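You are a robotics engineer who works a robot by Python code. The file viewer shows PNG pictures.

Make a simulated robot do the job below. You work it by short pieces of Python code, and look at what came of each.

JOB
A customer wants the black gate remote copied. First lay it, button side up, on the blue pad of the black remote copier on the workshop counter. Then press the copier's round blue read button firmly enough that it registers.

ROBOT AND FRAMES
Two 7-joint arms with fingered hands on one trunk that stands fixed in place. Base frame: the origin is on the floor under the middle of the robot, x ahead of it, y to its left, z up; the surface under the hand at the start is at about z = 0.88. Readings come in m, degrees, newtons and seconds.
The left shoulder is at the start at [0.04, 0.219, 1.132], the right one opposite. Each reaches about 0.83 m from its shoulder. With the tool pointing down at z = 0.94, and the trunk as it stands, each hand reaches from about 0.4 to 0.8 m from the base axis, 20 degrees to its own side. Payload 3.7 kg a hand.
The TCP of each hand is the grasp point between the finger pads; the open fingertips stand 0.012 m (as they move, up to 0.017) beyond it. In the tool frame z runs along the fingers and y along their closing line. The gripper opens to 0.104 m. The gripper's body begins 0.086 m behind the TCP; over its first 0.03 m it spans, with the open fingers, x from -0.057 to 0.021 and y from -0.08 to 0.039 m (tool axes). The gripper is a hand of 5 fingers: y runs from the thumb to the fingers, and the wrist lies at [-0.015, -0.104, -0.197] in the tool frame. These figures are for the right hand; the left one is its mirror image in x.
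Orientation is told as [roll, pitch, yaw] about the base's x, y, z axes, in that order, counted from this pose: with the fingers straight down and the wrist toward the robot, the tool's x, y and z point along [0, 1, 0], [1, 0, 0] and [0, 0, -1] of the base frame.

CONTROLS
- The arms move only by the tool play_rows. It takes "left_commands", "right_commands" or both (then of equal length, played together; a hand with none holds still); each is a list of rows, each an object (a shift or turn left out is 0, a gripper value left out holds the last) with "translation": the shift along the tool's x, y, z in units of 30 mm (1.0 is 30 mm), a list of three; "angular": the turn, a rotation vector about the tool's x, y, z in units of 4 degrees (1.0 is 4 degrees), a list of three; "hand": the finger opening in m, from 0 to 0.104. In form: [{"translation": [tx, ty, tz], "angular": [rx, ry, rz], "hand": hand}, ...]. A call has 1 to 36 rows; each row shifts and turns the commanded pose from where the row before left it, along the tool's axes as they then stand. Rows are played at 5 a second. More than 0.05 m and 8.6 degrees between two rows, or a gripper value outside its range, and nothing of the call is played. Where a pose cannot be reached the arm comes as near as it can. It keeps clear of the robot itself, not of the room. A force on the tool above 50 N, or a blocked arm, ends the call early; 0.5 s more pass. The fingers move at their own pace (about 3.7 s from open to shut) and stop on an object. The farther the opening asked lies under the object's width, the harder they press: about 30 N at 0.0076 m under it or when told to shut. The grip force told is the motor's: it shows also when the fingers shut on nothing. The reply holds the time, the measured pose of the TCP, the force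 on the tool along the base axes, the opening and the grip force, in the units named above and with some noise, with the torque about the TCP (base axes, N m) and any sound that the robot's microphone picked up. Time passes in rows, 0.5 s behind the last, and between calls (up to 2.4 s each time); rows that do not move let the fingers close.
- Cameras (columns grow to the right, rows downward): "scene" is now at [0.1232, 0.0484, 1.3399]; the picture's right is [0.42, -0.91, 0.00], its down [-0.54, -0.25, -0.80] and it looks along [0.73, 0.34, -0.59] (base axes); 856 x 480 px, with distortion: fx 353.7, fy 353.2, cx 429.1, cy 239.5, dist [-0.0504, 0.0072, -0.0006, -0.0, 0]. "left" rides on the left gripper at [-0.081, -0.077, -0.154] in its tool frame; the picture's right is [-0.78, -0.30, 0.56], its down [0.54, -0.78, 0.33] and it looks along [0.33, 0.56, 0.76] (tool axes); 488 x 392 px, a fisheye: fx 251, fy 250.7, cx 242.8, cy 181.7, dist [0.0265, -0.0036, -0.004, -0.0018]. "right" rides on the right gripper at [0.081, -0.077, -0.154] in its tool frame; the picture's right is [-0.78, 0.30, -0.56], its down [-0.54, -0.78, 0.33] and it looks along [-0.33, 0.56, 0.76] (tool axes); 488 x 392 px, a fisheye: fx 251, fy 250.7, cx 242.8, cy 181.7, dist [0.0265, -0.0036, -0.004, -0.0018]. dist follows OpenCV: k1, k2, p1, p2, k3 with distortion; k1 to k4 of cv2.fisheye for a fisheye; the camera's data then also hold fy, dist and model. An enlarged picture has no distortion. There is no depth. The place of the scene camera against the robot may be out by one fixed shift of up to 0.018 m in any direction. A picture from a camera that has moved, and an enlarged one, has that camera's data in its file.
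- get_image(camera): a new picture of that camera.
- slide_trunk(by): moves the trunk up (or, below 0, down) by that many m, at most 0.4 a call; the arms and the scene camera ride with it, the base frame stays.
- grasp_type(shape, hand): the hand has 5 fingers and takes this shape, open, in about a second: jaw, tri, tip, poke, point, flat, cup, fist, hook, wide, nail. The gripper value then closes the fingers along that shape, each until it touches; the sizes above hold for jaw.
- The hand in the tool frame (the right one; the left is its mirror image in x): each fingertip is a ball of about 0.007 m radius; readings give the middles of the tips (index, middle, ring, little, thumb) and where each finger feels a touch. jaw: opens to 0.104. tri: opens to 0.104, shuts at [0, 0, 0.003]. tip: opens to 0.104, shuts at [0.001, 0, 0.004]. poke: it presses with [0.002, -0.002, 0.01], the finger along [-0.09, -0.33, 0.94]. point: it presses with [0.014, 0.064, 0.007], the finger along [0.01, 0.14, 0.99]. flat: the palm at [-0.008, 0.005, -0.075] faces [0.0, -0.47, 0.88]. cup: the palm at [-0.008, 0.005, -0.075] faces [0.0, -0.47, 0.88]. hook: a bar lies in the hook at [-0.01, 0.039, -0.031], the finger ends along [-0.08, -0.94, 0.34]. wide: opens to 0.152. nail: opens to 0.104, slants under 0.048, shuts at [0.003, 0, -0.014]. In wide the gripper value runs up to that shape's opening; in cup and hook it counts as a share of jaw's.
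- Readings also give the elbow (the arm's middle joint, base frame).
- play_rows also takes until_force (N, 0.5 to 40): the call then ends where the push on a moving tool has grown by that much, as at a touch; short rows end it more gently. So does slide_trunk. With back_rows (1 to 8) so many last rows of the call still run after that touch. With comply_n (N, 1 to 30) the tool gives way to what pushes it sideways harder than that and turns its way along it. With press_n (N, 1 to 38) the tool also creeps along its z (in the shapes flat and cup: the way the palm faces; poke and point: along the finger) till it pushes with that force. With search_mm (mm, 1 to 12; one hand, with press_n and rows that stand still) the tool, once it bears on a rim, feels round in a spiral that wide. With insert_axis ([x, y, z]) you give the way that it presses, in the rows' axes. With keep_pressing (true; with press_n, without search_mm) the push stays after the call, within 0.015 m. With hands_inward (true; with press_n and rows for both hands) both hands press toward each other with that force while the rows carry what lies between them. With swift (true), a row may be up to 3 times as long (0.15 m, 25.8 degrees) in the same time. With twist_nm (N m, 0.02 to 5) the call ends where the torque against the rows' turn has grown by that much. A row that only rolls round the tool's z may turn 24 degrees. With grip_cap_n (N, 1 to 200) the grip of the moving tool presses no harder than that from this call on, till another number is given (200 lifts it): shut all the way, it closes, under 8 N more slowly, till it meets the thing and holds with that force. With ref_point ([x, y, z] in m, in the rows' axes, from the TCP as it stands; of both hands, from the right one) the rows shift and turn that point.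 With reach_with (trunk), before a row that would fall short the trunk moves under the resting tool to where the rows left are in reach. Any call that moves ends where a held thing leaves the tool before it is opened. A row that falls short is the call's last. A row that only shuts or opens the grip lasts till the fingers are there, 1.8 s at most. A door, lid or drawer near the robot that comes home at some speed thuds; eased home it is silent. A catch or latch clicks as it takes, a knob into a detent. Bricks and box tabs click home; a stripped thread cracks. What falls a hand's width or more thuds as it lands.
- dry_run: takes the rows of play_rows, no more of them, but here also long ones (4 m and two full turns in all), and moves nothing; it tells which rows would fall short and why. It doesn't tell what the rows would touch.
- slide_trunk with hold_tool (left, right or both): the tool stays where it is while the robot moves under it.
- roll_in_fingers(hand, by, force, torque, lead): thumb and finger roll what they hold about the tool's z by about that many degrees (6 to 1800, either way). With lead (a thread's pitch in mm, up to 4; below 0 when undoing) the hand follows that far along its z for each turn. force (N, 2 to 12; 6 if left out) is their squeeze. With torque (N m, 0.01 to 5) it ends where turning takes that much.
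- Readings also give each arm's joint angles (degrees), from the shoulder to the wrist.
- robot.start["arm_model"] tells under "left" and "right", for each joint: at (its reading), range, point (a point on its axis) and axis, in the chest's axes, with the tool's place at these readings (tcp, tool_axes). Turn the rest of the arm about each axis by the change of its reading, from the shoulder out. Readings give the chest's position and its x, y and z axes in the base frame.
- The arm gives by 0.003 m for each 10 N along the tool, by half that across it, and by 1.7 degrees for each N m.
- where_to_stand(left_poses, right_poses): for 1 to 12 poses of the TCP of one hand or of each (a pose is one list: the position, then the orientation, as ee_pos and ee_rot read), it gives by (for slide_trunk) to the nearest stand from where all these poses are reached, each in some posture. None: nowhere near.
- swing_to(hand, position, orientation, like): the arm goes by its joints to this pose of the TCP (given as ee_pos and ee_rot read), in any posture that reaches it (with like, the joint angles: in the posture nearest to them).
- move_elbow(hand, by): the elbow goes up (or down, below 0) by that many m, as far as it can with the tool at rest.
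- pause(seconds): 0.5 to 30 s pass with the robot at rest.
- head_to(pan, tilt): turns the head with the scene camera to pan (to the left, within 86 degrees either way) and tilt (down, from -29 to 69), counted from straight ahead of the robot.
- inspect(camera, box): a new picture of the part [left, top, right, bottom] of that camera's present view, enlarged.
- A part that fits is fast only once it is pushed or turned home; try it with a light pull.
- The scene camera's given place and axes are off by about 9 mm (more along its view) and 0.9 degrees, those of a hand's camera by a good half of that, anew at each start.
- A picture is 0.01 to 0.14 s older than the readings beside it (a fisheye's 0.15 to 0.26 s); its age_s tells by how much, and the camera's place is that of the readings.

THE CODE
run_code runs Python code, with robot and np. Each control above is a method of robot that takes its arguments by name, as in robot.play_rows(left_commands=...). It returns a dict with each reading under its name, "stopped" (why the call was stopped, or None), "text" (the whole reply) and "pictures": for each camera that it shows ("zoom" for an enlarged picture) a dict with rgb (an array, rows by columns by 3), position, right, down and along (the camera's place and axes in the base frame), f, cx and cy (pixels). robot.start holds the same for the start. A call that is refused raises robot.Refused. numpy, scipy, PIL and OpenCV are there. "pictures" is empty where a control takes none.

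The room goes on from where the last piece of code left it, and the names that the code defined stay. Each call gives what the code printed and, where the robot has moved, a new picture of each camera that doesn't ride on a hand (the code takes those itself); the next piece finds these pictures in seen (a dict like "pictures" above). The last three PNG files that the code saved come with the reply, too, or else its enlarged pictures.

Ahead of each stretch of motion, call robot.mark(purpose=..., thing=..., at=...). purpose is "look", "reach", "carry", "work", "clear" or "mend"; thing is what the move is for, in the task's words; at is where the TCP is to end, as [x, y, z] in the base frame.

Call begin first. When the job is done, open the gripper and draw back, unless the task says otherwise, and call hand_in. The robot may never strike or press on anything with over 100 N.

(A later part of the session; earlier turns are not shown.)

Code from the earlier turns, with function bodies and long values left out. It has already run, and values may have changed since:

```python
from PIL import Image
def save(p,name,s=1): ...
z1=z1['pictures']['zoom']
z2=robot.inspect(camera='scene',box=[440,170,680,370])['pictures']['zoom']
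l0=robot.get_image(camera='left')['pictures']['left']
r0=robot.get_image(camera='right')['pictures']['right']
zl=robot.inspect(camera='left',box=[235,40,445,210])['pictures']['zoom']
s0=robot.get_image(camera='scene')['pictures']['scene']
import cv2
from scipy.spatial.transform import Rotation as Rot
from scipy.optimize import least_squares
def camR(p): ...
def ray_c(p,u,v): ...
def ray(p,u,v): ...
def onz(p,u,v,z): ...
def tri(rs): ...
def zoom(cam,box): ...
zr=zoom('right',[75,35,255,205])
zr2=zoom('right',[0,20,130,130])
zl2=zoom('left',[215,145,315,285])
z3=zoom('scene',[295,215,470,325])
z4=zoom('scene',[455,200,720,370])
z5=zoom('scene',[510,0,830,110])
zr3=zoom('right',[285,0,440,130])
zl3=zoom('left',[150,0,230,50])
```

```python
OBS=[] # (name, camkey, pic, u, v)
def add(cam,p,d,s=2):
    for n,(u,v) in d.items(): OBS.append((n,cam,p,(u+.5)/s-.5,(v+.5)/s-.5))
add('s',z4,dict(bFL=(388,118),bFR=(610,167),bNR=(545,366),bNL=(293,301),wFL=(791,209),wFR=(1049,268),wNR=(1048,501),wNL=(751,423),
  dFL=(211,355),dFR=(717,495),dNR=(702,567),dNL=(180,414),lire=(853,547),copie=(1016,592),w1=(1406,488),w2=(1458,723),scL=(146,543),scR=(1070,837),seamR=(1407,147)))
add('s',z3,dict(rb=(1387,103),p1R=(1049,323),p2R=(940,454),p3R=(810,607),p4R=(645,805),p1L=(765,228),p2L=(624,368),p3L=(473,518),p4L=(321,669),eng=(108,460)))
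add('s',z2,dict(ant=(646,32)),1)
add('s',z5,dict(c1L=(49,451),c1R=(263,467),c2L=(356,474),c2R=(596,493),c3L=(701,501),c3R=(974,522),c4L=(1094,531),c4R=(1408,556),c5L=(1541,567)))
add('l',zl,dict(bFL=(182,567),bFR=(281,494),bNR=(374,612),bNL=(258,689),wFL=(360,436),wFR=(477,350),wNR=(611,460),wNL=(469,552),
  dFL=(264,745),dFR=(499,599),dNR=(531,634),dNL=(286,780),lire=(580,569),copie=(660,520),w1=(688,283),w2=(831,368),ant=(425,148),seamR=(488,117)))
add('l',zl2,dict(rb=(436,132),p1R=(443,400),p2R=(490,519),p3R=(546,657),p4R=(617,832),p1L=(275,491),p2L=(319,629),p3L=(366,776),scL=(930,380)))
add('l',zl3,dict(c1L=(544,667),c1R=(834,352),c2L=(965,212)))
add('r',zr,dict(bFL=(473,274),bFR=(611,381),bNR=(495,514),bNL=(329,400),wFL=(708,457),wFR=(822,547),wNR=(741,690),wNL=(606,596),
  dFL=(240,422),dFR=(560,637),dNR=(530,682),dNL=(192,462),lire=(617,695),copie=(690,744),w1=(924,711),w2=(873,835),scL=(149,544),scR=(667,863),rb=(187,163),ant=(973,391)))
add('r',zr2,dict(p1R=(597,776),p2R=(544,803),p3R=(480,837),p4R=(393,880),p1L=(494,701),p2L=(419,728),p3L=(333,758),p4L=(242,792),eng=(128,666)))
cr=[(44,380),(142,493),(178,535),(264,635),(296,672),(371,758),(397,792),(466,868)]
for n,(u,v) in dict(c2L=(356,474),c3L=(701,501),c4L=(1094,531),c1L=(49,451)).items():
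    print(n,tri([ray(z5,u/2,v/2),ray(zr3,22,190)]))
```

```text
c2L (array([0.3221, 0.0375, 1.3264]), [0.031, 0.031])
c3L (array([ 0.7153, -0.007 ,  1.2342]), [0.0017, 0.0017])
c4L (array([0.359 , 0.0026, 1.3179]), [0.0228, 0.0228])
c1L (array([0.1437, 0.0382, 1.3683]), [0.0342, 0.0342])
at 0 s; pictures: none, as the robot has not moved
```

```python
add('r',zr3,dict(c3L=cr[0],c3R=cr[1],c4L=cr[2],c4R=cr[3],c5L=cr[4]))
SIG={'s':(0.009,0.7),'l':(0.0032,0.35),'r':(0.0032,0.35)}
FLAT=[['bFL','bFR','bNR','bNL','wFL','wFR','wNR','wNL'],['dFL','dFR','dNR','dNL'],['p1R','p2R','p3R','p4R','p1L','p2L','p3L','p4L'],['eng','seamR'],['c1L','c1R','c2L','c3L','c3R','c4L','c4R','c5L'],['w1','w2','rb'],['scL','scR']]
KNOWN={}
def BA(verbose=True):
    from collections import Counter
    cnt=Counter(o[0] for o in OBS)
    names=[n for n in cnt if cnt[n]>1 or n in KNOWN]
    ob=[(names.index(n),c,np.array(p['position']),camR(p),ray_c(p,u,v)) for n,c,p,u,v in OBS if n in names]
    cams=list(SIG)
    X0=[KNOWN[n][0] if (n in KNOWN and cnt[n]<2) else tri([(o[2],o[3]@o[4]) for o in ob if o[0]==i])[0] for i,n in enumerate(names)]
    nc=6*len(cams)
    def res(x,det=False):
        C={c:(x[6*i:6*i+3],Rot.from_rotvec(x[6*i+3:6*i+6]).as_matrix()) for i,c in enumerate(cams)}
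        X=x[nc:].reshape(-1,3);r=[]
        for i,c,o,R,d in ob:
            v=C[c][1].T@(R.T@(X[i]-o)-C[c][0]);v/=np.linalg.norm(v)
            r+=list((v-d)/0.0009)
        if det: return np.linalg.norm(np.array(r).reshape(-1,3),axis=1)
        for i,c in enumerate(cams):
            r+=list(x[6*i:6*i+3]/SIG[c][0])+list(np.degrees(x[6*i+3:6*i+6])/SIG[c][1])
        for g in FLAT:
            z=np.array([X[names.index(n),2] for n in g if n in names]);r+=list((z-z.mean())/0.0005)
        for n,(P,s) in KNOWN.items():
            if n in names: r+=list((X[names.index(n)]-P)/s)
        return np.array(r)
    x0=np.r_[np.zeros(nc),np.ravel(X0)]
    S=least_squares(res,x0,loss='soft_l1',f_scale=2,x_scale=0.01)
    cov=np.linalg.inv(S.jac.T@S.jac);sd=np.sqrt(np.diag(cov))
    global CAL,PT
    CAL={c:(S.x[6*i:6*i+3],Rot.from_rotvec(S.x[6*i+3:6*i+6]).as_matrix()) for i,c in enumerate(cams)}
    PT={n:S.x[nc+3*i:nc+3*i+3] for i,n in enumerate(names)}
    e=res(S.x,True);print('rms',np.sqrt((e**2).mean()),[(names[o[0]],o[1],round(k,1)) for o,k in zip(ob,e) if k>2])
    for i,c in enumerate(cams): print(c,S.x[6*i:6*i+3],np.degrees(S.x[6*i+3:6*i+6]))
    if verbose:
        for i,n in enumerate(names): print(n,PT[n],sd[nc+3*i:nc+3*i+3])
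BA()
```

```text
rms 0.6212070689974668 []
s [-0.0041  0.0025  0.0222] [0.5343 0.2639 0.4419]
l [0.0006 0.0035 0.0011] [-0.4923  0.1025  0.1879]
r [ 0.0056 -0.0006 -0.0012] [0.2397 0.2534 0.0112]
bFL [0.6938 0.1582 0.9712] [0.0139 0.0041 0.0135]
bFR [0.694  0.0838 0.9714] [0.0139 0.0033 0.0135]
bNR [0.5838 0.0838 0.9714] [0.0103 0.0031 0.0135]
bNL [0.583  0.1582 0.9713] [0.0103 0.0039 0.0135]
wFL [0.6944 0.0278 0.9711] [0.014  0.0038 0.0135]
wFR [ 0.694  -0.0461  0.9712] [0.014  0.0055 0.0135]
wNR [ 0.5827 -0.0458  0.9714] [0.0103 0.0054 0.0135]
wNL [0.5828 0.0281 0.9712] [0.0102 0.0036 0.0135]
dFL [0.5499 0.1724 0.9704] [0.0092 0.0042 0.0134]
dFR [0.5502 0.0331 0.9704] [0.0092 0.0035 0.0134]
dNR [0.5236 0.0328 0.9698] [0.0083 0.0035 0.0134]
dNL [0.5234 0.1722 0.9702] [0.0083 0.0042 0.0134]
lire [0.5363 0.0005 0.9784] [0.0088 0.0041 0.0132]
copie [ 0.536  -0.0366  0.9789] [0.0088 0.0051 0.0132]
w1 [ 0.6699 -0.1477  0.9406] [0.0133 0.0086 0.0146]
w2 [ 0.5772 -0.1479  0.9407] [0.0102 0.0085 0.0146]
scL [0.4995 0.1719 0.9418] [0.0076 0.0042 0.0144]
scR [ 0.499  -0.0593  0.9419] [0.0076 0.0057 0.0144]
seamR [ 0.911  -0.1841  0.9206] [0.0219 0.0102 0.0154]
rb [0.6695 0.2737 0.9406] [0.0133 0.0072 0.0146]
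p1R [0.5867 0.3174 0.9218] [0.0105 0.0084 0.0151]
p2R [0.5395 0.3176 0.9217] [0.009  0.0083 0.0151]
p3R [0.4896 0.3176 0.9217] [0.0074 0.0083 0.0151]
p4R [0.4335 0.3177 0.9218] [0.0058 0.0083 0.0151]
p1L [0.5913 0.3916 0.9217] [0.0107 0.0107 0.0151]
p2L [0.5364 0.392  0.9217] [0.0089 0.0107 0.0151]
p3L [0.4839 0.3923 0.9218] [0.0073 0.0107 0.0151]
p4L [0.4368 0.3921 0.9218] [0.006  0.0107 0.0151]
eng [0.4691 0.4718 0.9204] [0.0071 0.0135 0.0154]
ant [ 0.7327 -0.0561  1.0761] [0.0152 0.0058 0.0101]
c1L [0.874  0.2069 1.1972] [0.0206 0.0056 0.0065]
c1R [0.8738 0.1276 1.1972] [0.0206 0.0039 0.0065]
c2L [0.873  0.0949 1.1973] [0.0205 0.0037 0.0065]
c3L [ 0.8733 -0.0169  1.1972] [0.0208 0.005  0.0065]
c3R [ 0.8735 -0.096   1.1972] [0.021  0.0073 0.0065]
c4L [ 0.8731 -0.1278  1.1972] [0.0211 0.0083 0.0065]
c4R [ 0.8726 -0.208   1.1972] [0.0213 0.011  0.0065]
c5L [ 0.8725 -0.2398  1.1971] [0.0214 0.0121 0.0065]
at 0 s; pictures: none, as the robot has not moved
```

```python
def cal(p,c):
    q=dict(p);R=camR(p);q['position']=np.array(p['position'])+R@CAL[c][0];R2=R@CAL[c][1]
    q['right'],q['down'],q['along']=R2.T;return q
def proj(p,X):
    X=np.atleast_2d(X);v=(X-p['position'])@camR(p)
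    f=p['f'];K=np.array([[f,0,p['cx']],[0,p.get('fy',f),p['cy']],[0,0,1.]])
    if p.get('model')=='fisheye' and 'dist' in p:
        return cv2.fisheye.projectPoints(v[None].astype(float),np.zeros(3),np.zeros(3),K,np.array(p['dist']))[0].reshape(-1,2)
    return cv2.projectPoints(v.astype(float),np.zeros(3),np.zeros(3),K,np.array(p.get('dist',np.zeros(5))))[0].reshape(-1,2)
R0=np.array([[0,1,0],[1,0,0],[0,0,-1.]]).T
def toolR(rpy): return Rot.from_euler('xyz',rpy,degrees=True).as_matrix()@R0
def tips(r,h): return np.array(r[h+'_ee_pos'])+np.array(r[h+'_fingertips'])@toolR(r[h+'_ee_rot']).T
st=robot.start
q=cal(z1,'s')
for n,(u,v) in dict(A=(281,196),B=(421,316),C=(526,279),btnbase=(376,203)).items(): print(n,onz(q,u,v,0.9315))
from PIL import ImageDraw
def over(p,X,name,rad=0.007,s=2):
    im=Image.fromarray(p['rgb']);im=im.resize((im.width*s,im.height*s),Image.LANCZOS);d=ImageDraw.Draw(im)
    for x in np.atleast_2d(X):
        v=x-p['position']
        if v@p['along']<0.01: continue
        a=np.cross(v,[0.3,0.2,1]);a/=np.linalg.norm(a);b=np.cross(v,a);b/=np.linalg.norm(b)
        c=proj(p,[x+rad*(a*np.cos(t)+b*np.sin(t)) for t in np.linspace(0,2*np.pi,30)])
        d.line([tuple((k+.5)*s-.5) for k in c],fill=(255,0,0))
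    im.save(name)
T=np.r_[tips(st,'left'),tips(st,'right')]
over(cal(s0,'s'),T,'a.png');over(cal(l0,'l'),T,'b.png');over(cal(r0,'r'),T,'c.png')
```

```text
A [0.6627 0.2961 0.9315]
B [0.6308 0.2458 0.9315]
C [0.6547 0.2285 0.9315]
btnbase [0.6696 0.2734 0.9315]
at 0 s; pictures: a.png, b.png, c.png
```

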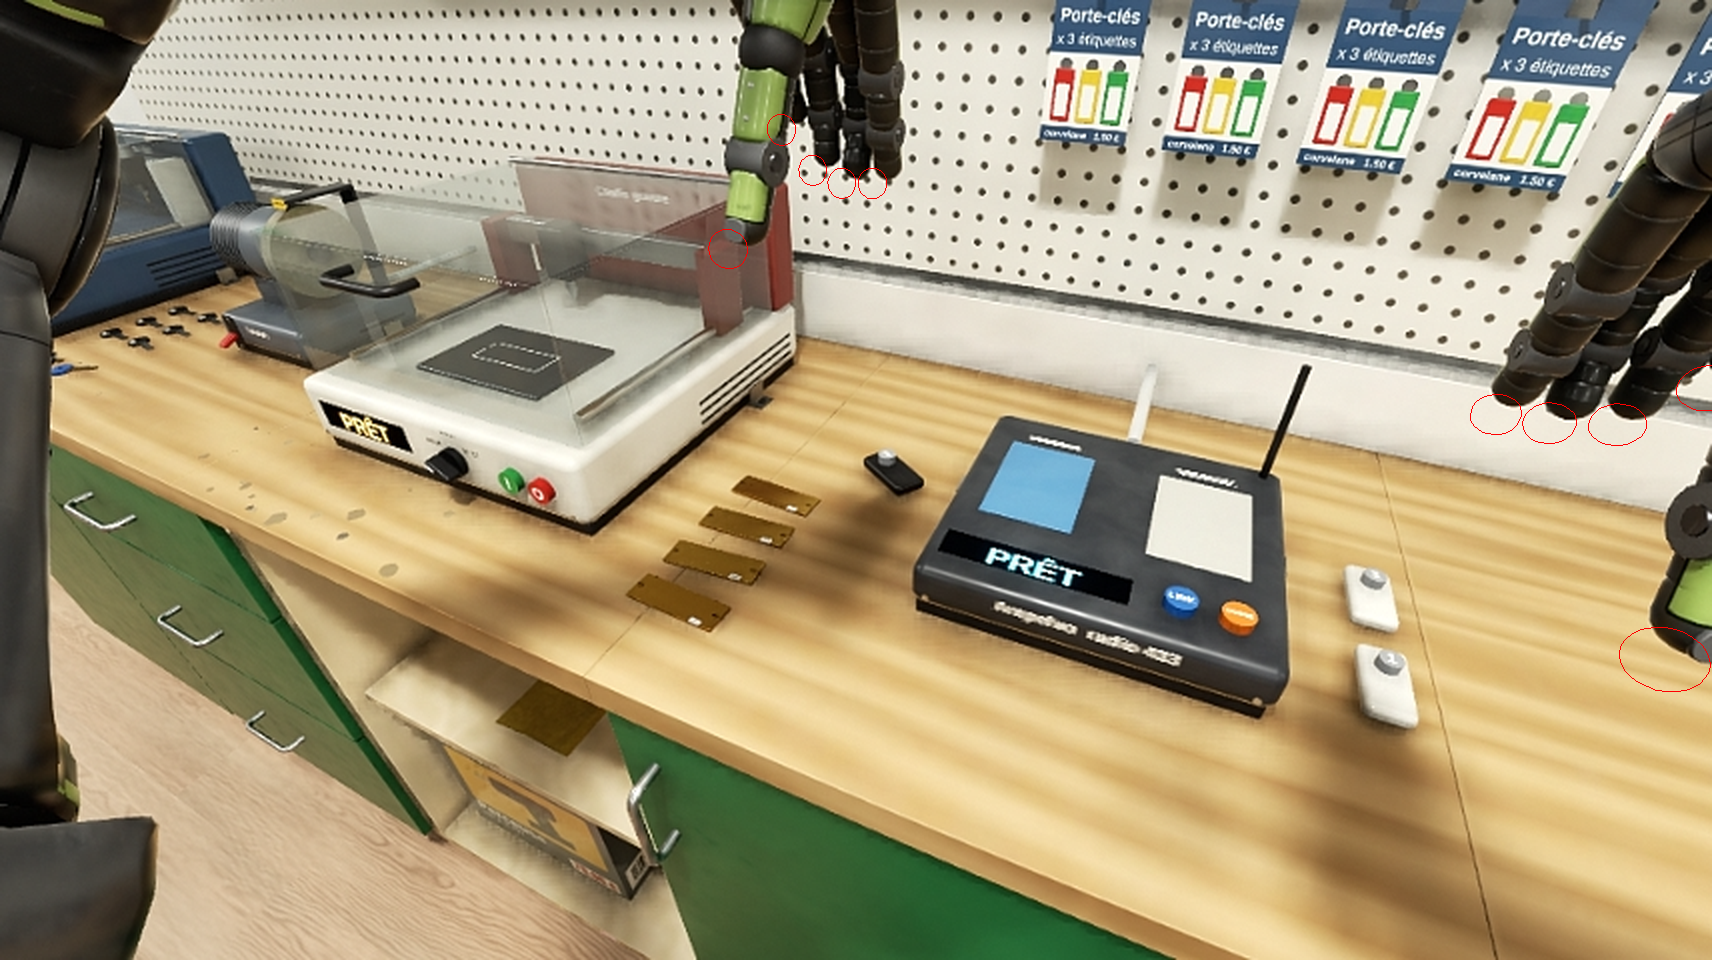

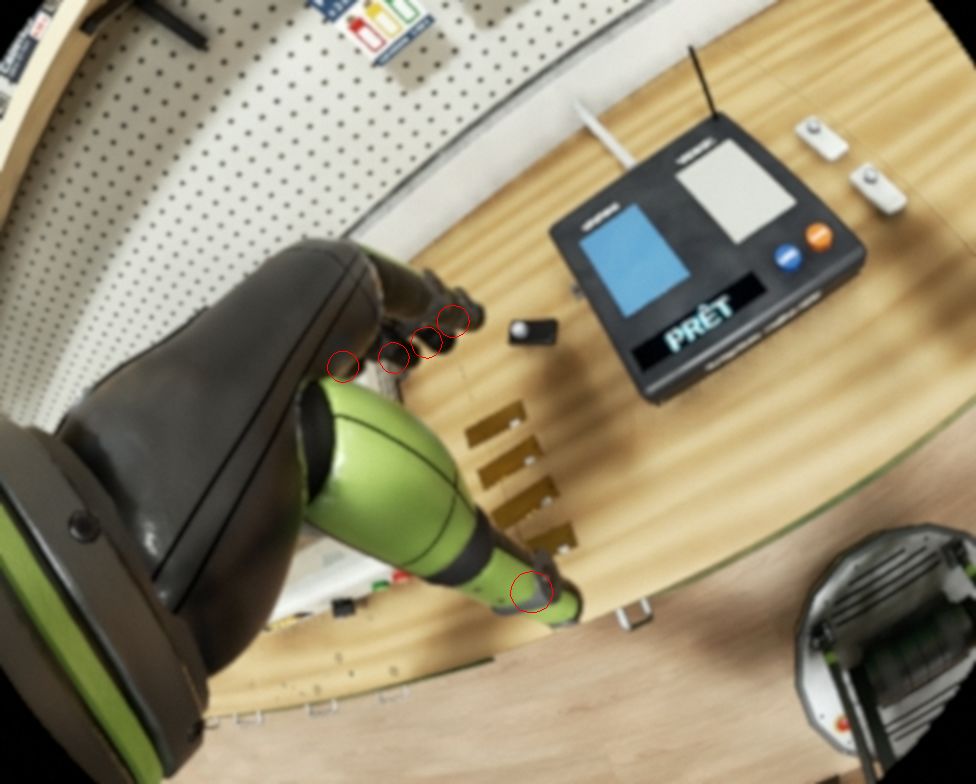

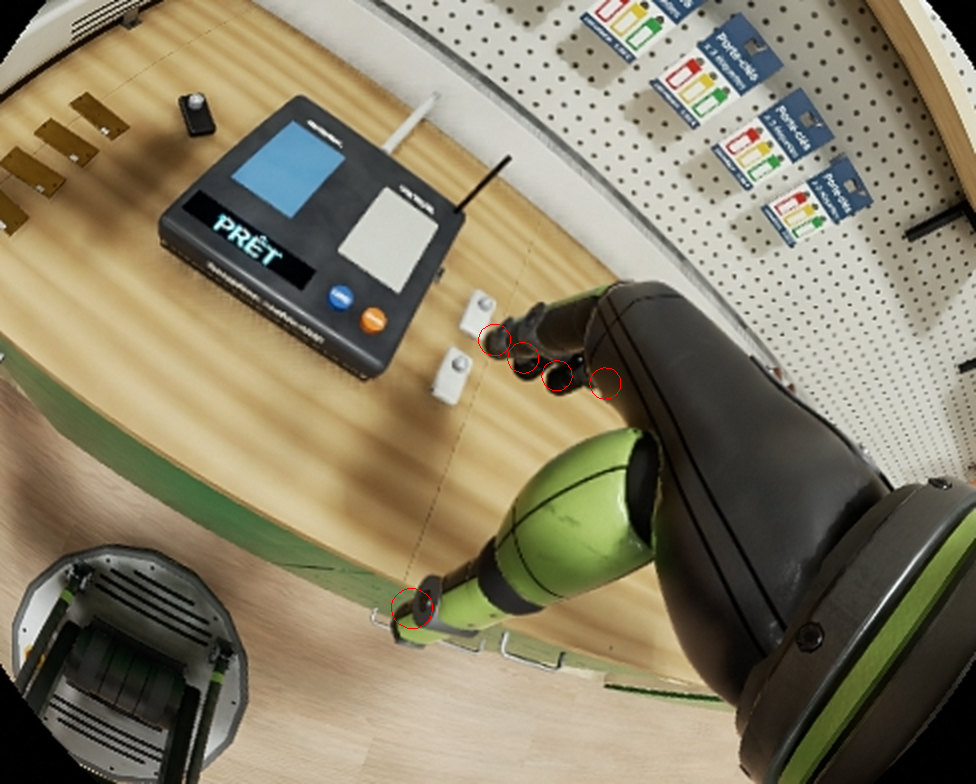

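```python
f1=zoom('scene',[340,40,480,130]);save(f1,'a.png',1)
f2=zoom('scene',[735,150,856,225]);save(f2,'b.png',1)
f3=zoom('left',[175,125,255,195]);f4=zoom('right',[232,135,312,205])
f5=zoom('left',[235,260,305,330]);f6=zoom('right',[180,270,250,340])
im=np.vstack([np.hstack([f3['rgb'],f4['rgb']]),np.hstack([f5['rgb'],f6['rgb']])]);Image.fromarray(im).save('c.png')
```

```text
at 0 s; pictures: a.png, b.png, c.png
```

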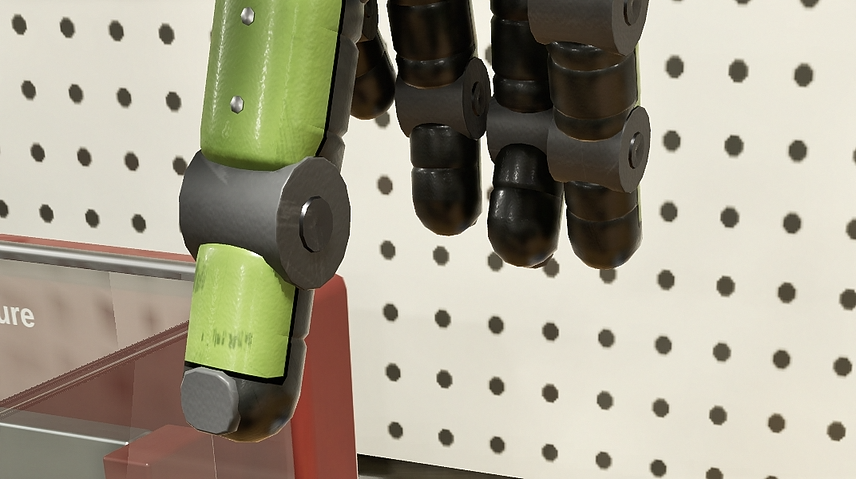

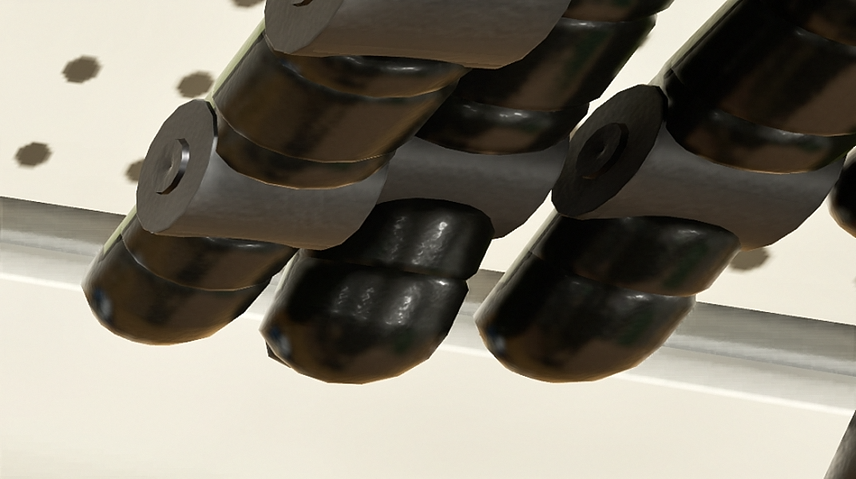

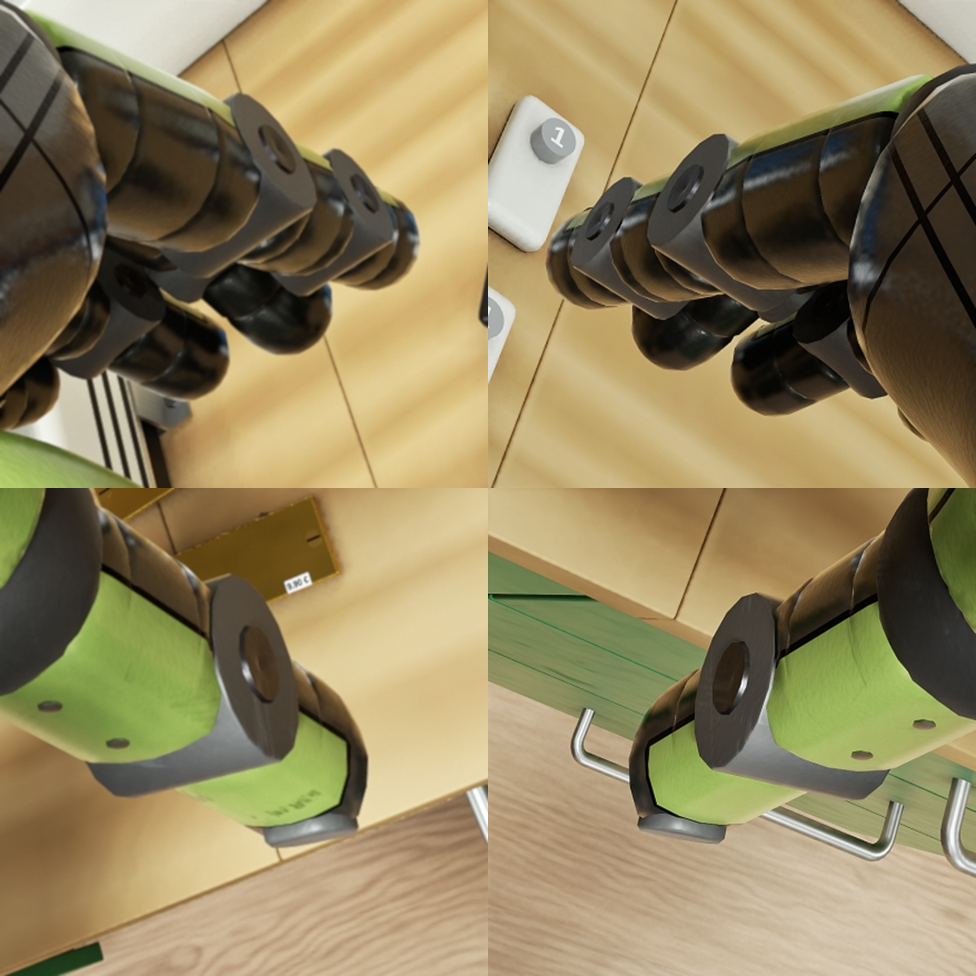

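```python
for h in ['left','right']:
    for n,P in zip('imrlt',tips(st,h)): KNOWN[h[0].upper()+n]=(P,0.0012)
add('s',f1,dict(Lt=(250,392),Li=(604,233),Lm=(523,232),Lr=(447,201),Ll=(363,88)),1)
add('s',f2,dict(Ri=(162,282),Rm=(352,318),Rr=(572,315)),1)
add('l',f3,dict(Li=(372,243),Lm=(284,307),Lr=(184,354)),1)
add('r',f4,dict(Ri=(106,262),Rm=(191,325),Rr=(290,370)),1)
add('l',f5,dict(Lt=(305,277)),1);add('r',f6,dict(Rt=(207,277)),1)
add('r',zr2,dict(Li=(478,305)))
SIG={'s':(0.011,0.7),'l':(0.004,0.45),'r':(0.004,0.45)}
BA()
over(cal(s0,'s'),T,'a.png');over(cal(l0,'l'),T,'b.png');over(cal(r0,'r'),T,'c.png')
```

```text
rms 0.6802338875625781 [('Lt', 's', np.float64(2.2))]
s [-0.009   0.0119  0.0222] [ 0.6167 -0.0415  0.2517]
l [-0.0062  0.0029  0.0097] [-0.6694 -0.2137 -0.0871]
r [ 0.004  -0.0028  0.0046] [ 0.4854  0.1923 -0.2096]
bFL [0.7299 0.1722 0.9368] [0.0031 0.0013 0.0021]
bFR [0.7306 0.0921 0.9369] [0.0031 0.0012 0.0021]
bNR [0.6117 0.0913 0.9369] [0.0023 0.001  0.002 ]
bNL [0.6104 0.1714 0.9368] [0.0023 0.001  0.002 ]
wFL [0.7312 0.0318 0.9366] [0.0031 0.0013 0.0021]
wFR [ 0.7313 -0.0478  0.9367] [0.0032 0.0015 0.0021]
wNR [ 0.6113 -0.0482  0.9369] [0.0023 0.0012 0.002 ]
wNL [0.6109 0.0314 0.9367] [0.0023 0.001  0.002 ]
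dFL [0.5746 0.1865 0.9359] [0.0021 0.001  0.0019]
dFR [0.5757 0.0365 0.9359] [0.0021 0.0009 0.0019]
dNR [0.547  0.036  0.9353] [0.002  0.0009 0.0019]
dNL [0.546  0.1861 0.9357] [0.002  0.001  0.0019]
lire [0.5611 0.0013 0.9444] [0.0021 0.001  0.0021]
copie [ 0.5611 -0.0387  0.9448] [0.0022 0.0011 0.0021]
w1 [ 0.7065 -0.1576  0.9032] [0.0034 0.002  0.0025]
w2 [ 0.6065 -0.1584  0.9032] [0.0027 0.0018 0.0025]
scL [0.5204 0.1856 0.905 ] [0.002  0.001  0.0021]
scR [ 0.5212 -0.0633  0.9051] [0.0021 0.0012 0.0022]
seamR [ 0.9672 -0.1952  0.8815] [0.0066 0.0033 0.0033]
rb [0.7036 0.2968 0.9032] [0.0033 0.0018 0.0025]
p1R [0.6136 0.3432 0.8833] [0.0027 0.0017 0.0023]
p2R [0.5627 0.3431 0.8833] [0.0024 0.0016 0.0023]
p3R [0.5089 0.3426 0.8833] [0.0022 0.0015 0.0023]
p4R [0.4484 0.3424 0.8834] [0.0019 0.0015 0.0022]
p1L [0.6182 0.4233 0.8833] [0.0028 0.0021 0.0023]
p2L [0.5589 0.4232 0.8832] [0.0025 0.002  0.0023]
p3L [0.5023 0.4232 0.8833] [0.0022 0.0019 0.0023]
p4L [0.4515 0.4227 0.8834] [0.0021 0.002  0.0023]
eng [0.4861 0.5093 0.8814] [0.0026 0.0034 0.0033]
ant [ 0.7725 -0.0584  1.05  ] [0.0035 0.0015 0.0021]
c1L [0.9233 0.2256 1.1807] [0.0064 0.0019 0.0022]
c1R [0.9231 0.1401 1.1808] [0.0062 0.0016 0.0021]
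c2L [0.9222 0.1049 1.1808] [0.0062 0.0015 0.0021]
c3L [ 0.9231 -0.0154  1.1807] [0.0074 0.0017 0.0022]
c3R [ 0.9238 -0.1005  1.1807] [0.0077 0.0023 0.0022]
c4L [ 0.9236 -0.1347  1.1807] [0.0079 0.0027 0.0022]
c4R [ 0.9235 -0.2209  1.1806] [0.0082 0.0037 0.0022]
c5L [ 0.9235 -0.2551  1.1806] [0.0084 0.0041 0.0022]
Lt [0.3497 0.208  1.2422] [0.0007 0.0007 0.0006]
Li [0.4693 0.2037 1.2409] [0.0007 0.0006 0.0006]
Lm [0.4706 0.2213 1.2393] [0.0008 0.0006 0.0006]
Lr [0.471  0.2378 1.2435] [0.0008 0.0007 0.0006]
Ll [0.4675 0.2535 1.2626] [0.0011 0.0008 0.0006]
Ri [ 0.4143 -0.0564  1.2048] [0.0007 0.0006 0.0007]
Rm [ 0.4147 -0.0735  1.204 ] [0.0007 0.0007 0.0007]
Rr [ 0.4159 -0.0902  1.2077] [0.0007 0.0007 0.0007]
Rt [ 0.2961 -0.0627  1.2059] [0.0007 0.0008 0.0011]
at 0 s; pictures: a.png, b.png, c.png
```

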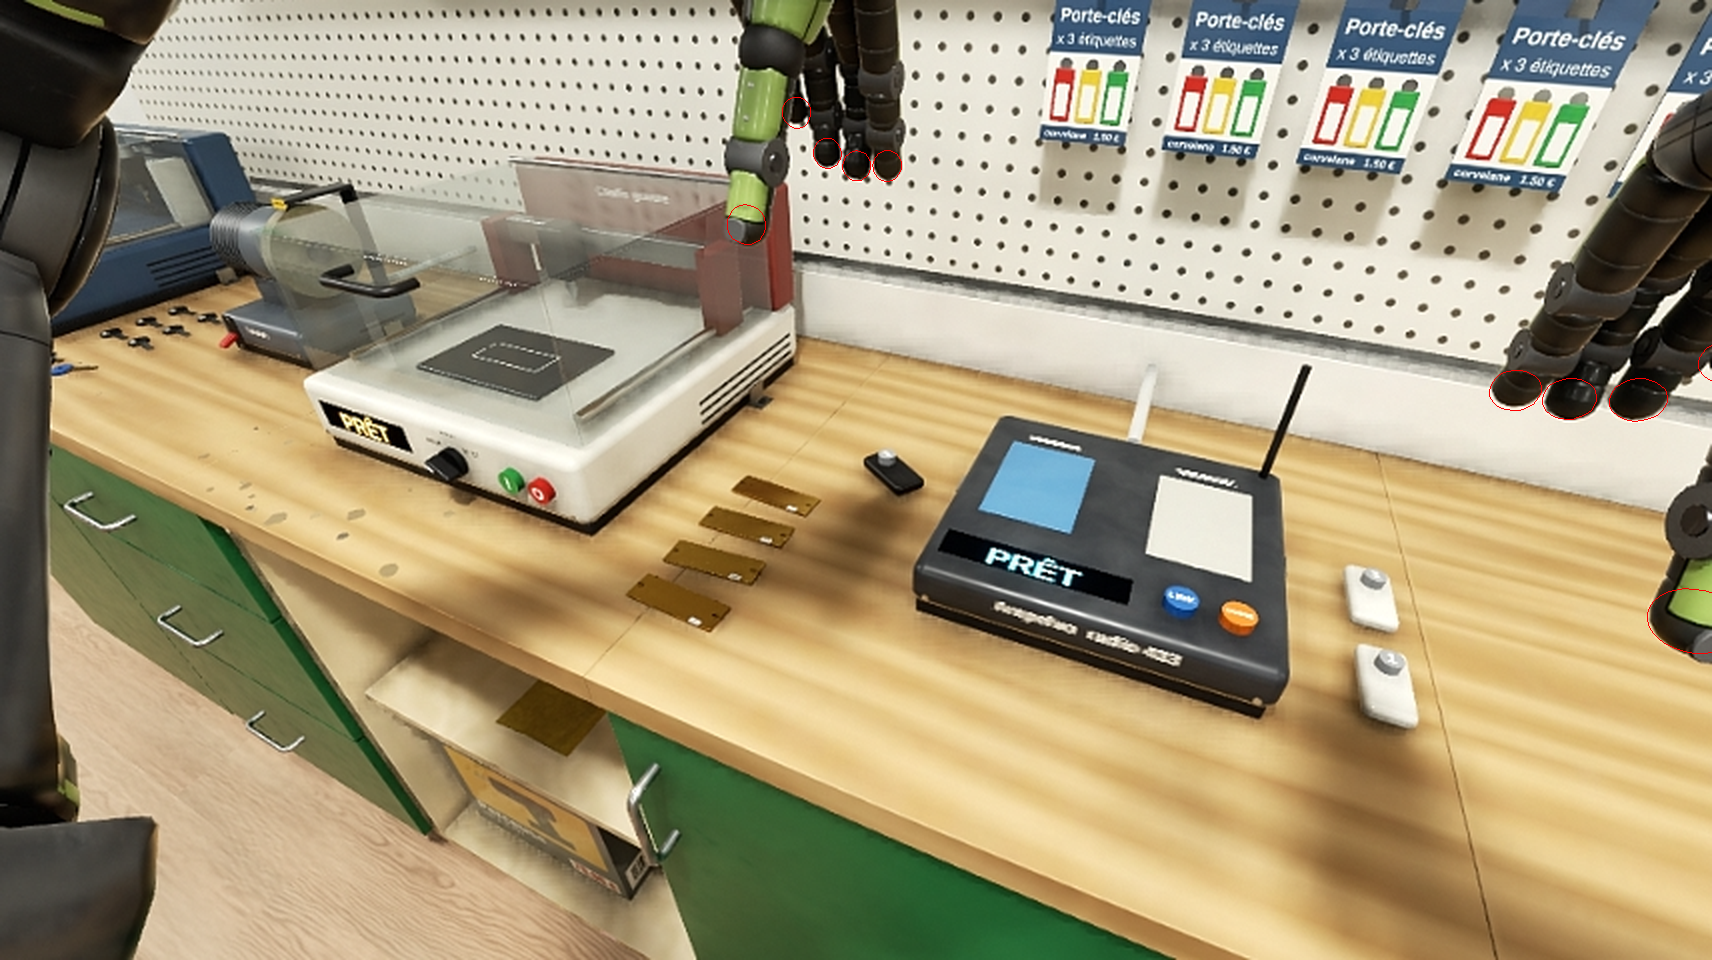

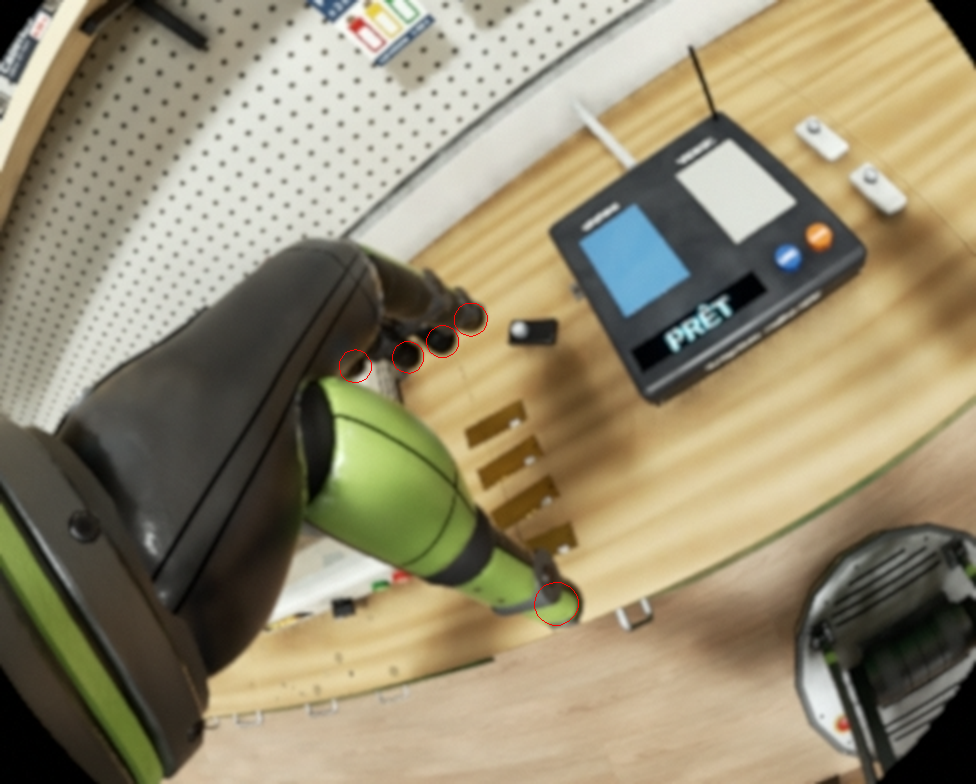

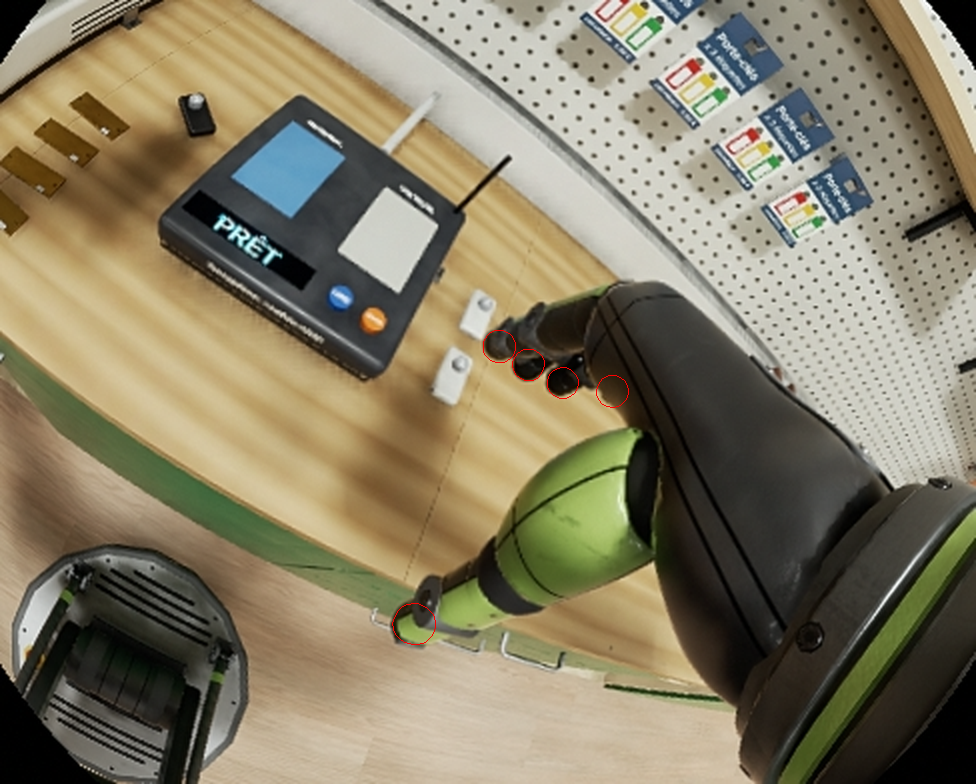

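```python
from scipy.spatial import ConvexHull
def remote_model(x,z0,rr=0.004):
    cx,cy,yaw,L,W,H=x
    P=np.array([[a*(L/2-rr),b*(W/2-rr),H/2+c*(H/2-rr)] for a in(-1,1) for b in(-1,1) for c in(-1,1)])
    return Rot.from_euler('z',yaw).apply(P)+[cx,cy,z0]
sph=np.random.RandomState(0).randn(600,3);sph/=np.linalg.norm(sph,axis=1)[:,None]
def sil(p,c,guess,th=75):
    q=cal(p,c);g=p['rgb'].max(2);m=(g<th).astype(np.uint8)
    m=cv2.morphologyEx(m,cv2.MORPH_OPEN,np.ones((3,3),np.uint8))
    n,lab=cv2.connectedComponents(m);u,v=proj(q,guess)[0].astype(int)
    ys,xs=np.nonzero(lab==lab[v,u]);P=np.c_[xs,ys].astype(float)
    return q,P[ConvexHull(P).vertices]
D=np.array([[np.cos(t),np.sin(t)] for t in np.linspace(0,2*np.pi,48,endpoint=False)])
def fit_remote(views,x0,z0):
    def res(x):
        C=remote_model(x,z0);X=(C[:,None]+0.004*sph[None]).reshape(-1,3);r=[]
        for q,P in views:
            sc=np.linalg.norm(C[0]-q['position'])/q['f']
            r+=list(((proj(q,X)@D.T).max(0)-(P@D.T).max(0)-.5)*sc*1000)
        return np.array(r)
    S=least_squares(res,x0,x_scale=[.01,.01,.1,.01,.01,.01],diff_step=1e-4);return S.x,np.sqrt(np.mean(S.fun**2))
g=np.array([0.687,0.272,0.893])
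V=[sil(z1,'s',g,60),sil(zl2,'l',g),sil(zr,'r',g,60)]
xr,e=fit_remote(V,[0.695,0.283,1.0,0.065,0.034,0.013],0.881);print(xr,np.degrees(xr[2]),e)
def rows_path(p0,Ra,poses,hands=None):
    rows=[];p=np.array(p0,float);R=Ra
    for i,(P,Q) in enumerate(poses):
        r={'translation':list(map(float,R.T@(P-p)/0.03)),'angular':list(map(float,np.degrees(Rot.from_matrix(R.T@Q).as_rotvec())/4))}
        if hands is not None and hands[i] is not None: r['hand']=float(hands[i])
        rows.append(r);p=np.array(P,float);R=Q
    return rows
def slerp(A,B,t): return A@Rot.from_rotvec(t*Rot.from_matrix(A.T@B).as_rotvec()).as_matrix()
def bez(C,t):
    C=[np.array(c,float) for c in C]
    while len(C)>1: C=[a*(1-t)+b*t for a,b in zip(C,C[1:])]
    return C[0]
def ease(t): return 0.3*t+0.7*(3*t*t-2*t**3)
def curve(C,A,B,n):
    return [(bez(C,ease(i/n)),slerp(A,B,ease(i/n))) for i in range(1,n+1)]
yawg=np.degrees(xr[2])-90
p0=np.array(st['left_ee_pos']);A=toolR(st['left_ee_rot']);B=toolR([0,0,yawg])
G=np.array([xr[0],xr[1],0.893])
poses=curve([p0,G+[0,0,0.2],G],A,B,16)+curve([G,G+[0,0,.15],[0.671,0.132,1.05],[0.671,0.132,0.95]],B,toolR([0,0,-60]),14)
print(robot.dry_run(left_commands=rows_path(p0,A,poses))['text'])
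poses=curve([p0,G+[0,0,0.2],G],A,B,16)+curve([G,G+[0,0,.15],[0.671,0.132,1.05],[0.671,0.132,0.95]],B,toolR([0,0,-90]),14)
print(robot.dry_run(left_commands=rows_path(p0,A,poses))['text'])
```

```text
[0.6958 0.2861 0.9837 0.0695 0.0322 0.0103] 56.36011150692832 1.577968966893017
every row is in reach
left fingertips at the last pose, as now bent (base frame): [[0.693, 0.077, 0.948], [0.709, 0.085, 0.947], [0.724, 0.093, 0.951], [0.735, 0.103, 0.97], [0.64, 0.182, 0.949]]
left hand would fall short: row 23, 24, 25, 26, 27, 28, 29, 30 (row 23: the arm is stretched; short by 0.022 m and 5.0 degrees; no clear posture reaches the last pose from here; it does with the tool turned by [0.0, -30.0, 0.0] degrees about the base axes; with reach_with the robot looks for a place from which the rows are in reach)
left fingertips at the last pose, as now bent (base frame): [[0.663, 0.073, 0.948], [0.68, 0.072, 0.947], [0.697, 0.071, 0.951], [0.712, 0.074, 0.97], [0.67, 0.19, 0.949]]
at 0 s; pictures: scene
```

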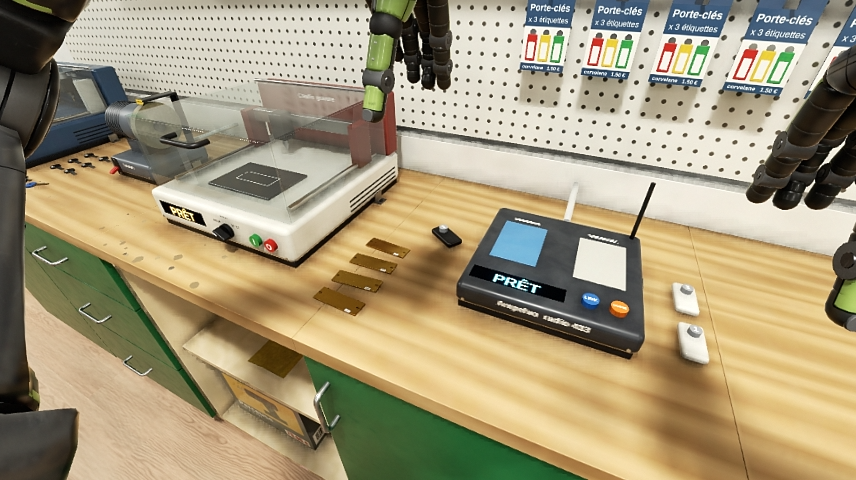

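```python
print('shelf bracket',(lambda o,d:o+d*(0.98-o[0])/d[0])(*ray(cal(l0,'l'),101,22)))
PRE=np.array([0.696,0.286,0.955])
robot.mark(purpose='reach',thing='black gate remote',at=[0.696,0.286,0.896])
r=robot.grasp_type(shape='tri',hand='left');print(r['text'])
p0=np.array(r['left_ee_pos']);A=toolR(r['left_ee_rot']);B=toolR([0,0,-33.5])
poses=curve([p0,PRE+[-0.02,0,0.17],PRE],A,B,17)
rows=rows_path(p0,A,poses,[max(0.056,0.104-0.006*(i+1)) for i in range(17)])
print(max(np.linalg.norm(k['translation'])*.03 for k in rows))
r=robot.play_rows(left_commands=rows);print(r['text'])
l1=robot.get_image(camera='left')['pictures']['left'];over(cal(l1,'l'),np.r_[tips(r,'left'),[PT[n] for n in ['rb','bFL','bNL','bNR','bFR','lire']]],'a.png')
```

```text
shelf bracket [0.98   0.353  1.3548]
t: 0.9
left_ee_pos: [0.4099, 0.2098, 1.2437]
left_ee_rot: [-0.2, 0.1, 0.1]
left_wrist_force: [-0.7, 0.1, 0.7]
left_torque: [0.03, 0.0, 0.01]
left_opening: 0.1021
left_grasp_force: 0.2
left_shape: tri
left_fingertips: [[-0.008, 0.0582, 0.0025], [0.0095, 0.0595, 0.0042], [0.0253, -0.007, -0.05], [0.037, -0.0089, -0.0557], [0.0007, -0.059, 0.0016]]
left_joint angles: [128.7, 49.2, -75.7, 104.2, 95.1, -104.9, 56.0]
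left_elbow: [0.2122, 0.4447, 1.2761]
right_ee_pos: [0.3561, -0.0624, 1.207]
right_ee_rot: [-0.1, 0.1, 0.0]
right_wrist_force: [-0.2, 0.3, 0.0]
right_torque: [0.01, -0.04, 0.0]
right_opening: 0.1036
right_grasp_force: 0.1
right_shape: jaw
right_fingertips: [[0.0057, 0.0578, 0.0032], [-0.0108, 0.0592, 0.0033], [-0.0285, 0.0592, -0.0006], [-0.0426, 0.0567, -0.0189], [-0.0001, -0.0596, 0.0013]]
right_joint angles: [141.4, 31.0, -88.7, 112.7, -75.2, 93.2, -97.8]
right_elbow: [0.2157, -0.3625, 1.353]
trunk travel left (down, up): [-0.369, 0.102]
chest position: [0.0021, 0.0008, 1.1315]
chest axes: [[1.0, 0.0, -0.0012], [0.0, 1.0, -0.0007], [0.0012, 0.0007, 1.0]]
head pan, tilt: [25.1, 36.3]
0.03529143460625646
t: 4.8
left_ee_pos: [0.6967, 0.2864, 0.9547]
left_ee_rot: [0.1, 0.1, -33.6]
left_wrist_force: [-0.1, -0.9, 0.4]
left_torque: [0.0, -0.02, 0.02]
left_opening: 0.0554
left_grasp_force: 0.2
left_shape: tri
left_fingertips: [[-0.0076, 0.0353, 0.0037], [0.0082, 0.0349, 0.0042], [0.0251, -0.0069, -0.0566], [0.0352, -0.0081, -0.062], [0.0003, -0.0362, 0.0034]]
left_joint angles: [87.4, 30.1, -74.3, 36.3, 95.5, -64.4, -31.7]
left_elbow: [0.3238, 0.3612, 1.1242]
right_ee_pos: [0.3542, -0.0624, 1.2076]
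right_ee_rot: [-0.1, 0.1, 0.0]
right_wrist_force: [0.6, -0.7, 0.4]
right_torque: [-0.03, 0.03, 0.05]
right_opening: 0.1036
right_grasp_force: 0.0
right_shape: jaw
right_fingertips: [[0.0057, 0.0578, 0.0032], [-0.0108, 0.0592, 0.0033], [-0.0285, 0.0592, -0.0006], [-0.0426, 0.0567, -0.0189], [-0.0001, -0.0596, 0.0013]]
right_joint angles: [141.5, 31.0, -88.6, 112.9, -75.0, 93.3, -97.6]
right_elbow: [0.2168, -0.3672, 1.3518]
left joints allow a turn about the tool's z of: [10.0, -100.0]
trunk travel left (down, up): [-0.369, 0.102]
chest position: [0.0021, -0.0001, 1.1306]
chest axes: [[1.0, 0.0, -0.0024], [0.0, 1.0, -0.0007], [0.0024, 0.0007, 1.0]]
head pan, tilt: [25.1, 36.3]
at 5 s; pictures: scene, a.png
```

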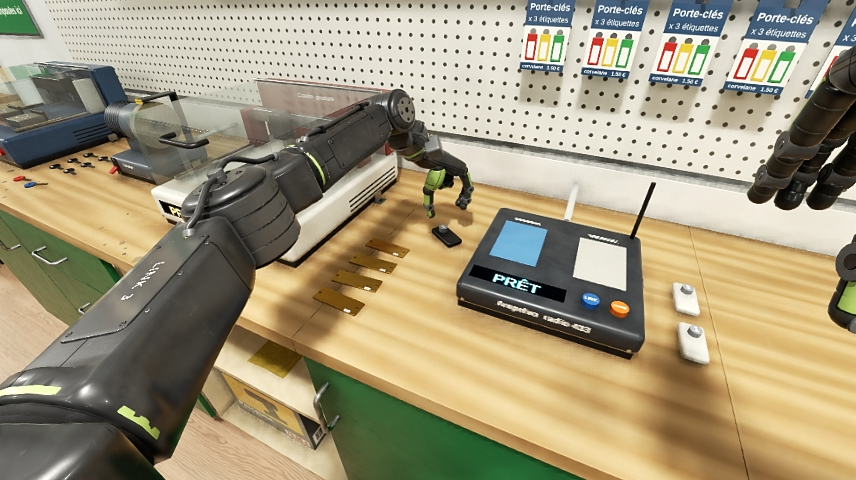

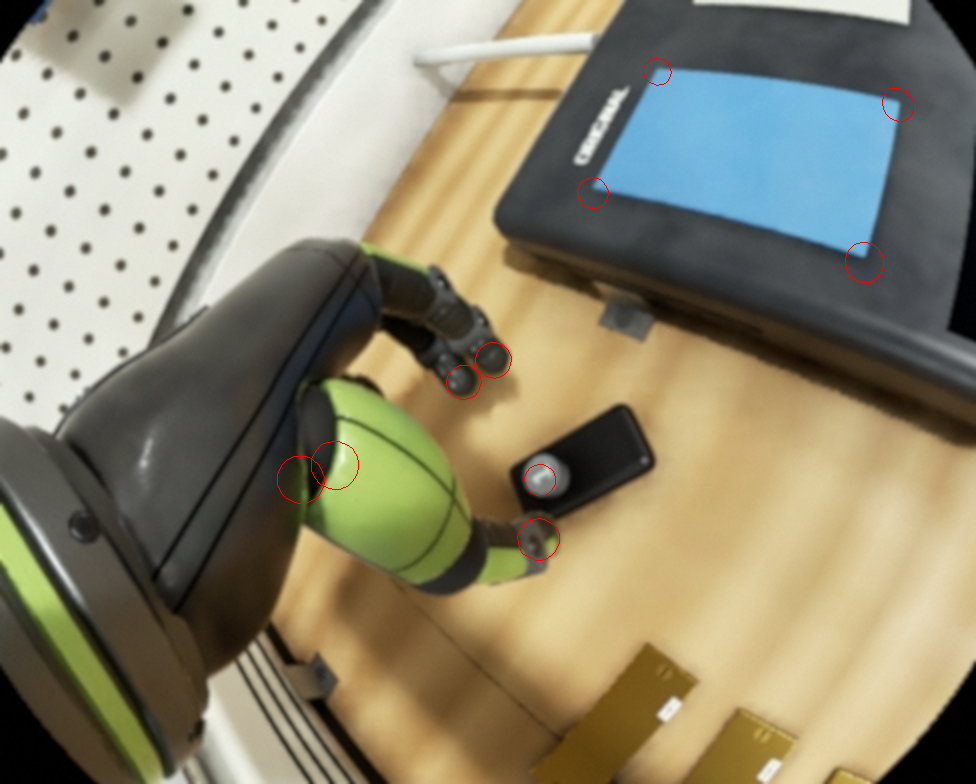

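```python
g1=zoom('left',[240,185,345,275]);save(g1,'a.png',2)
g2=zoom('left',[290,25,460,140]);save(g2,'b.png',2)
g3=zoom('scene',[405,180,495,255]);over(cal(g3,'s'),tips(r,'left'),'c.png')
```

```text
at 5 s; pictures: a.png, b.png, c.png
```

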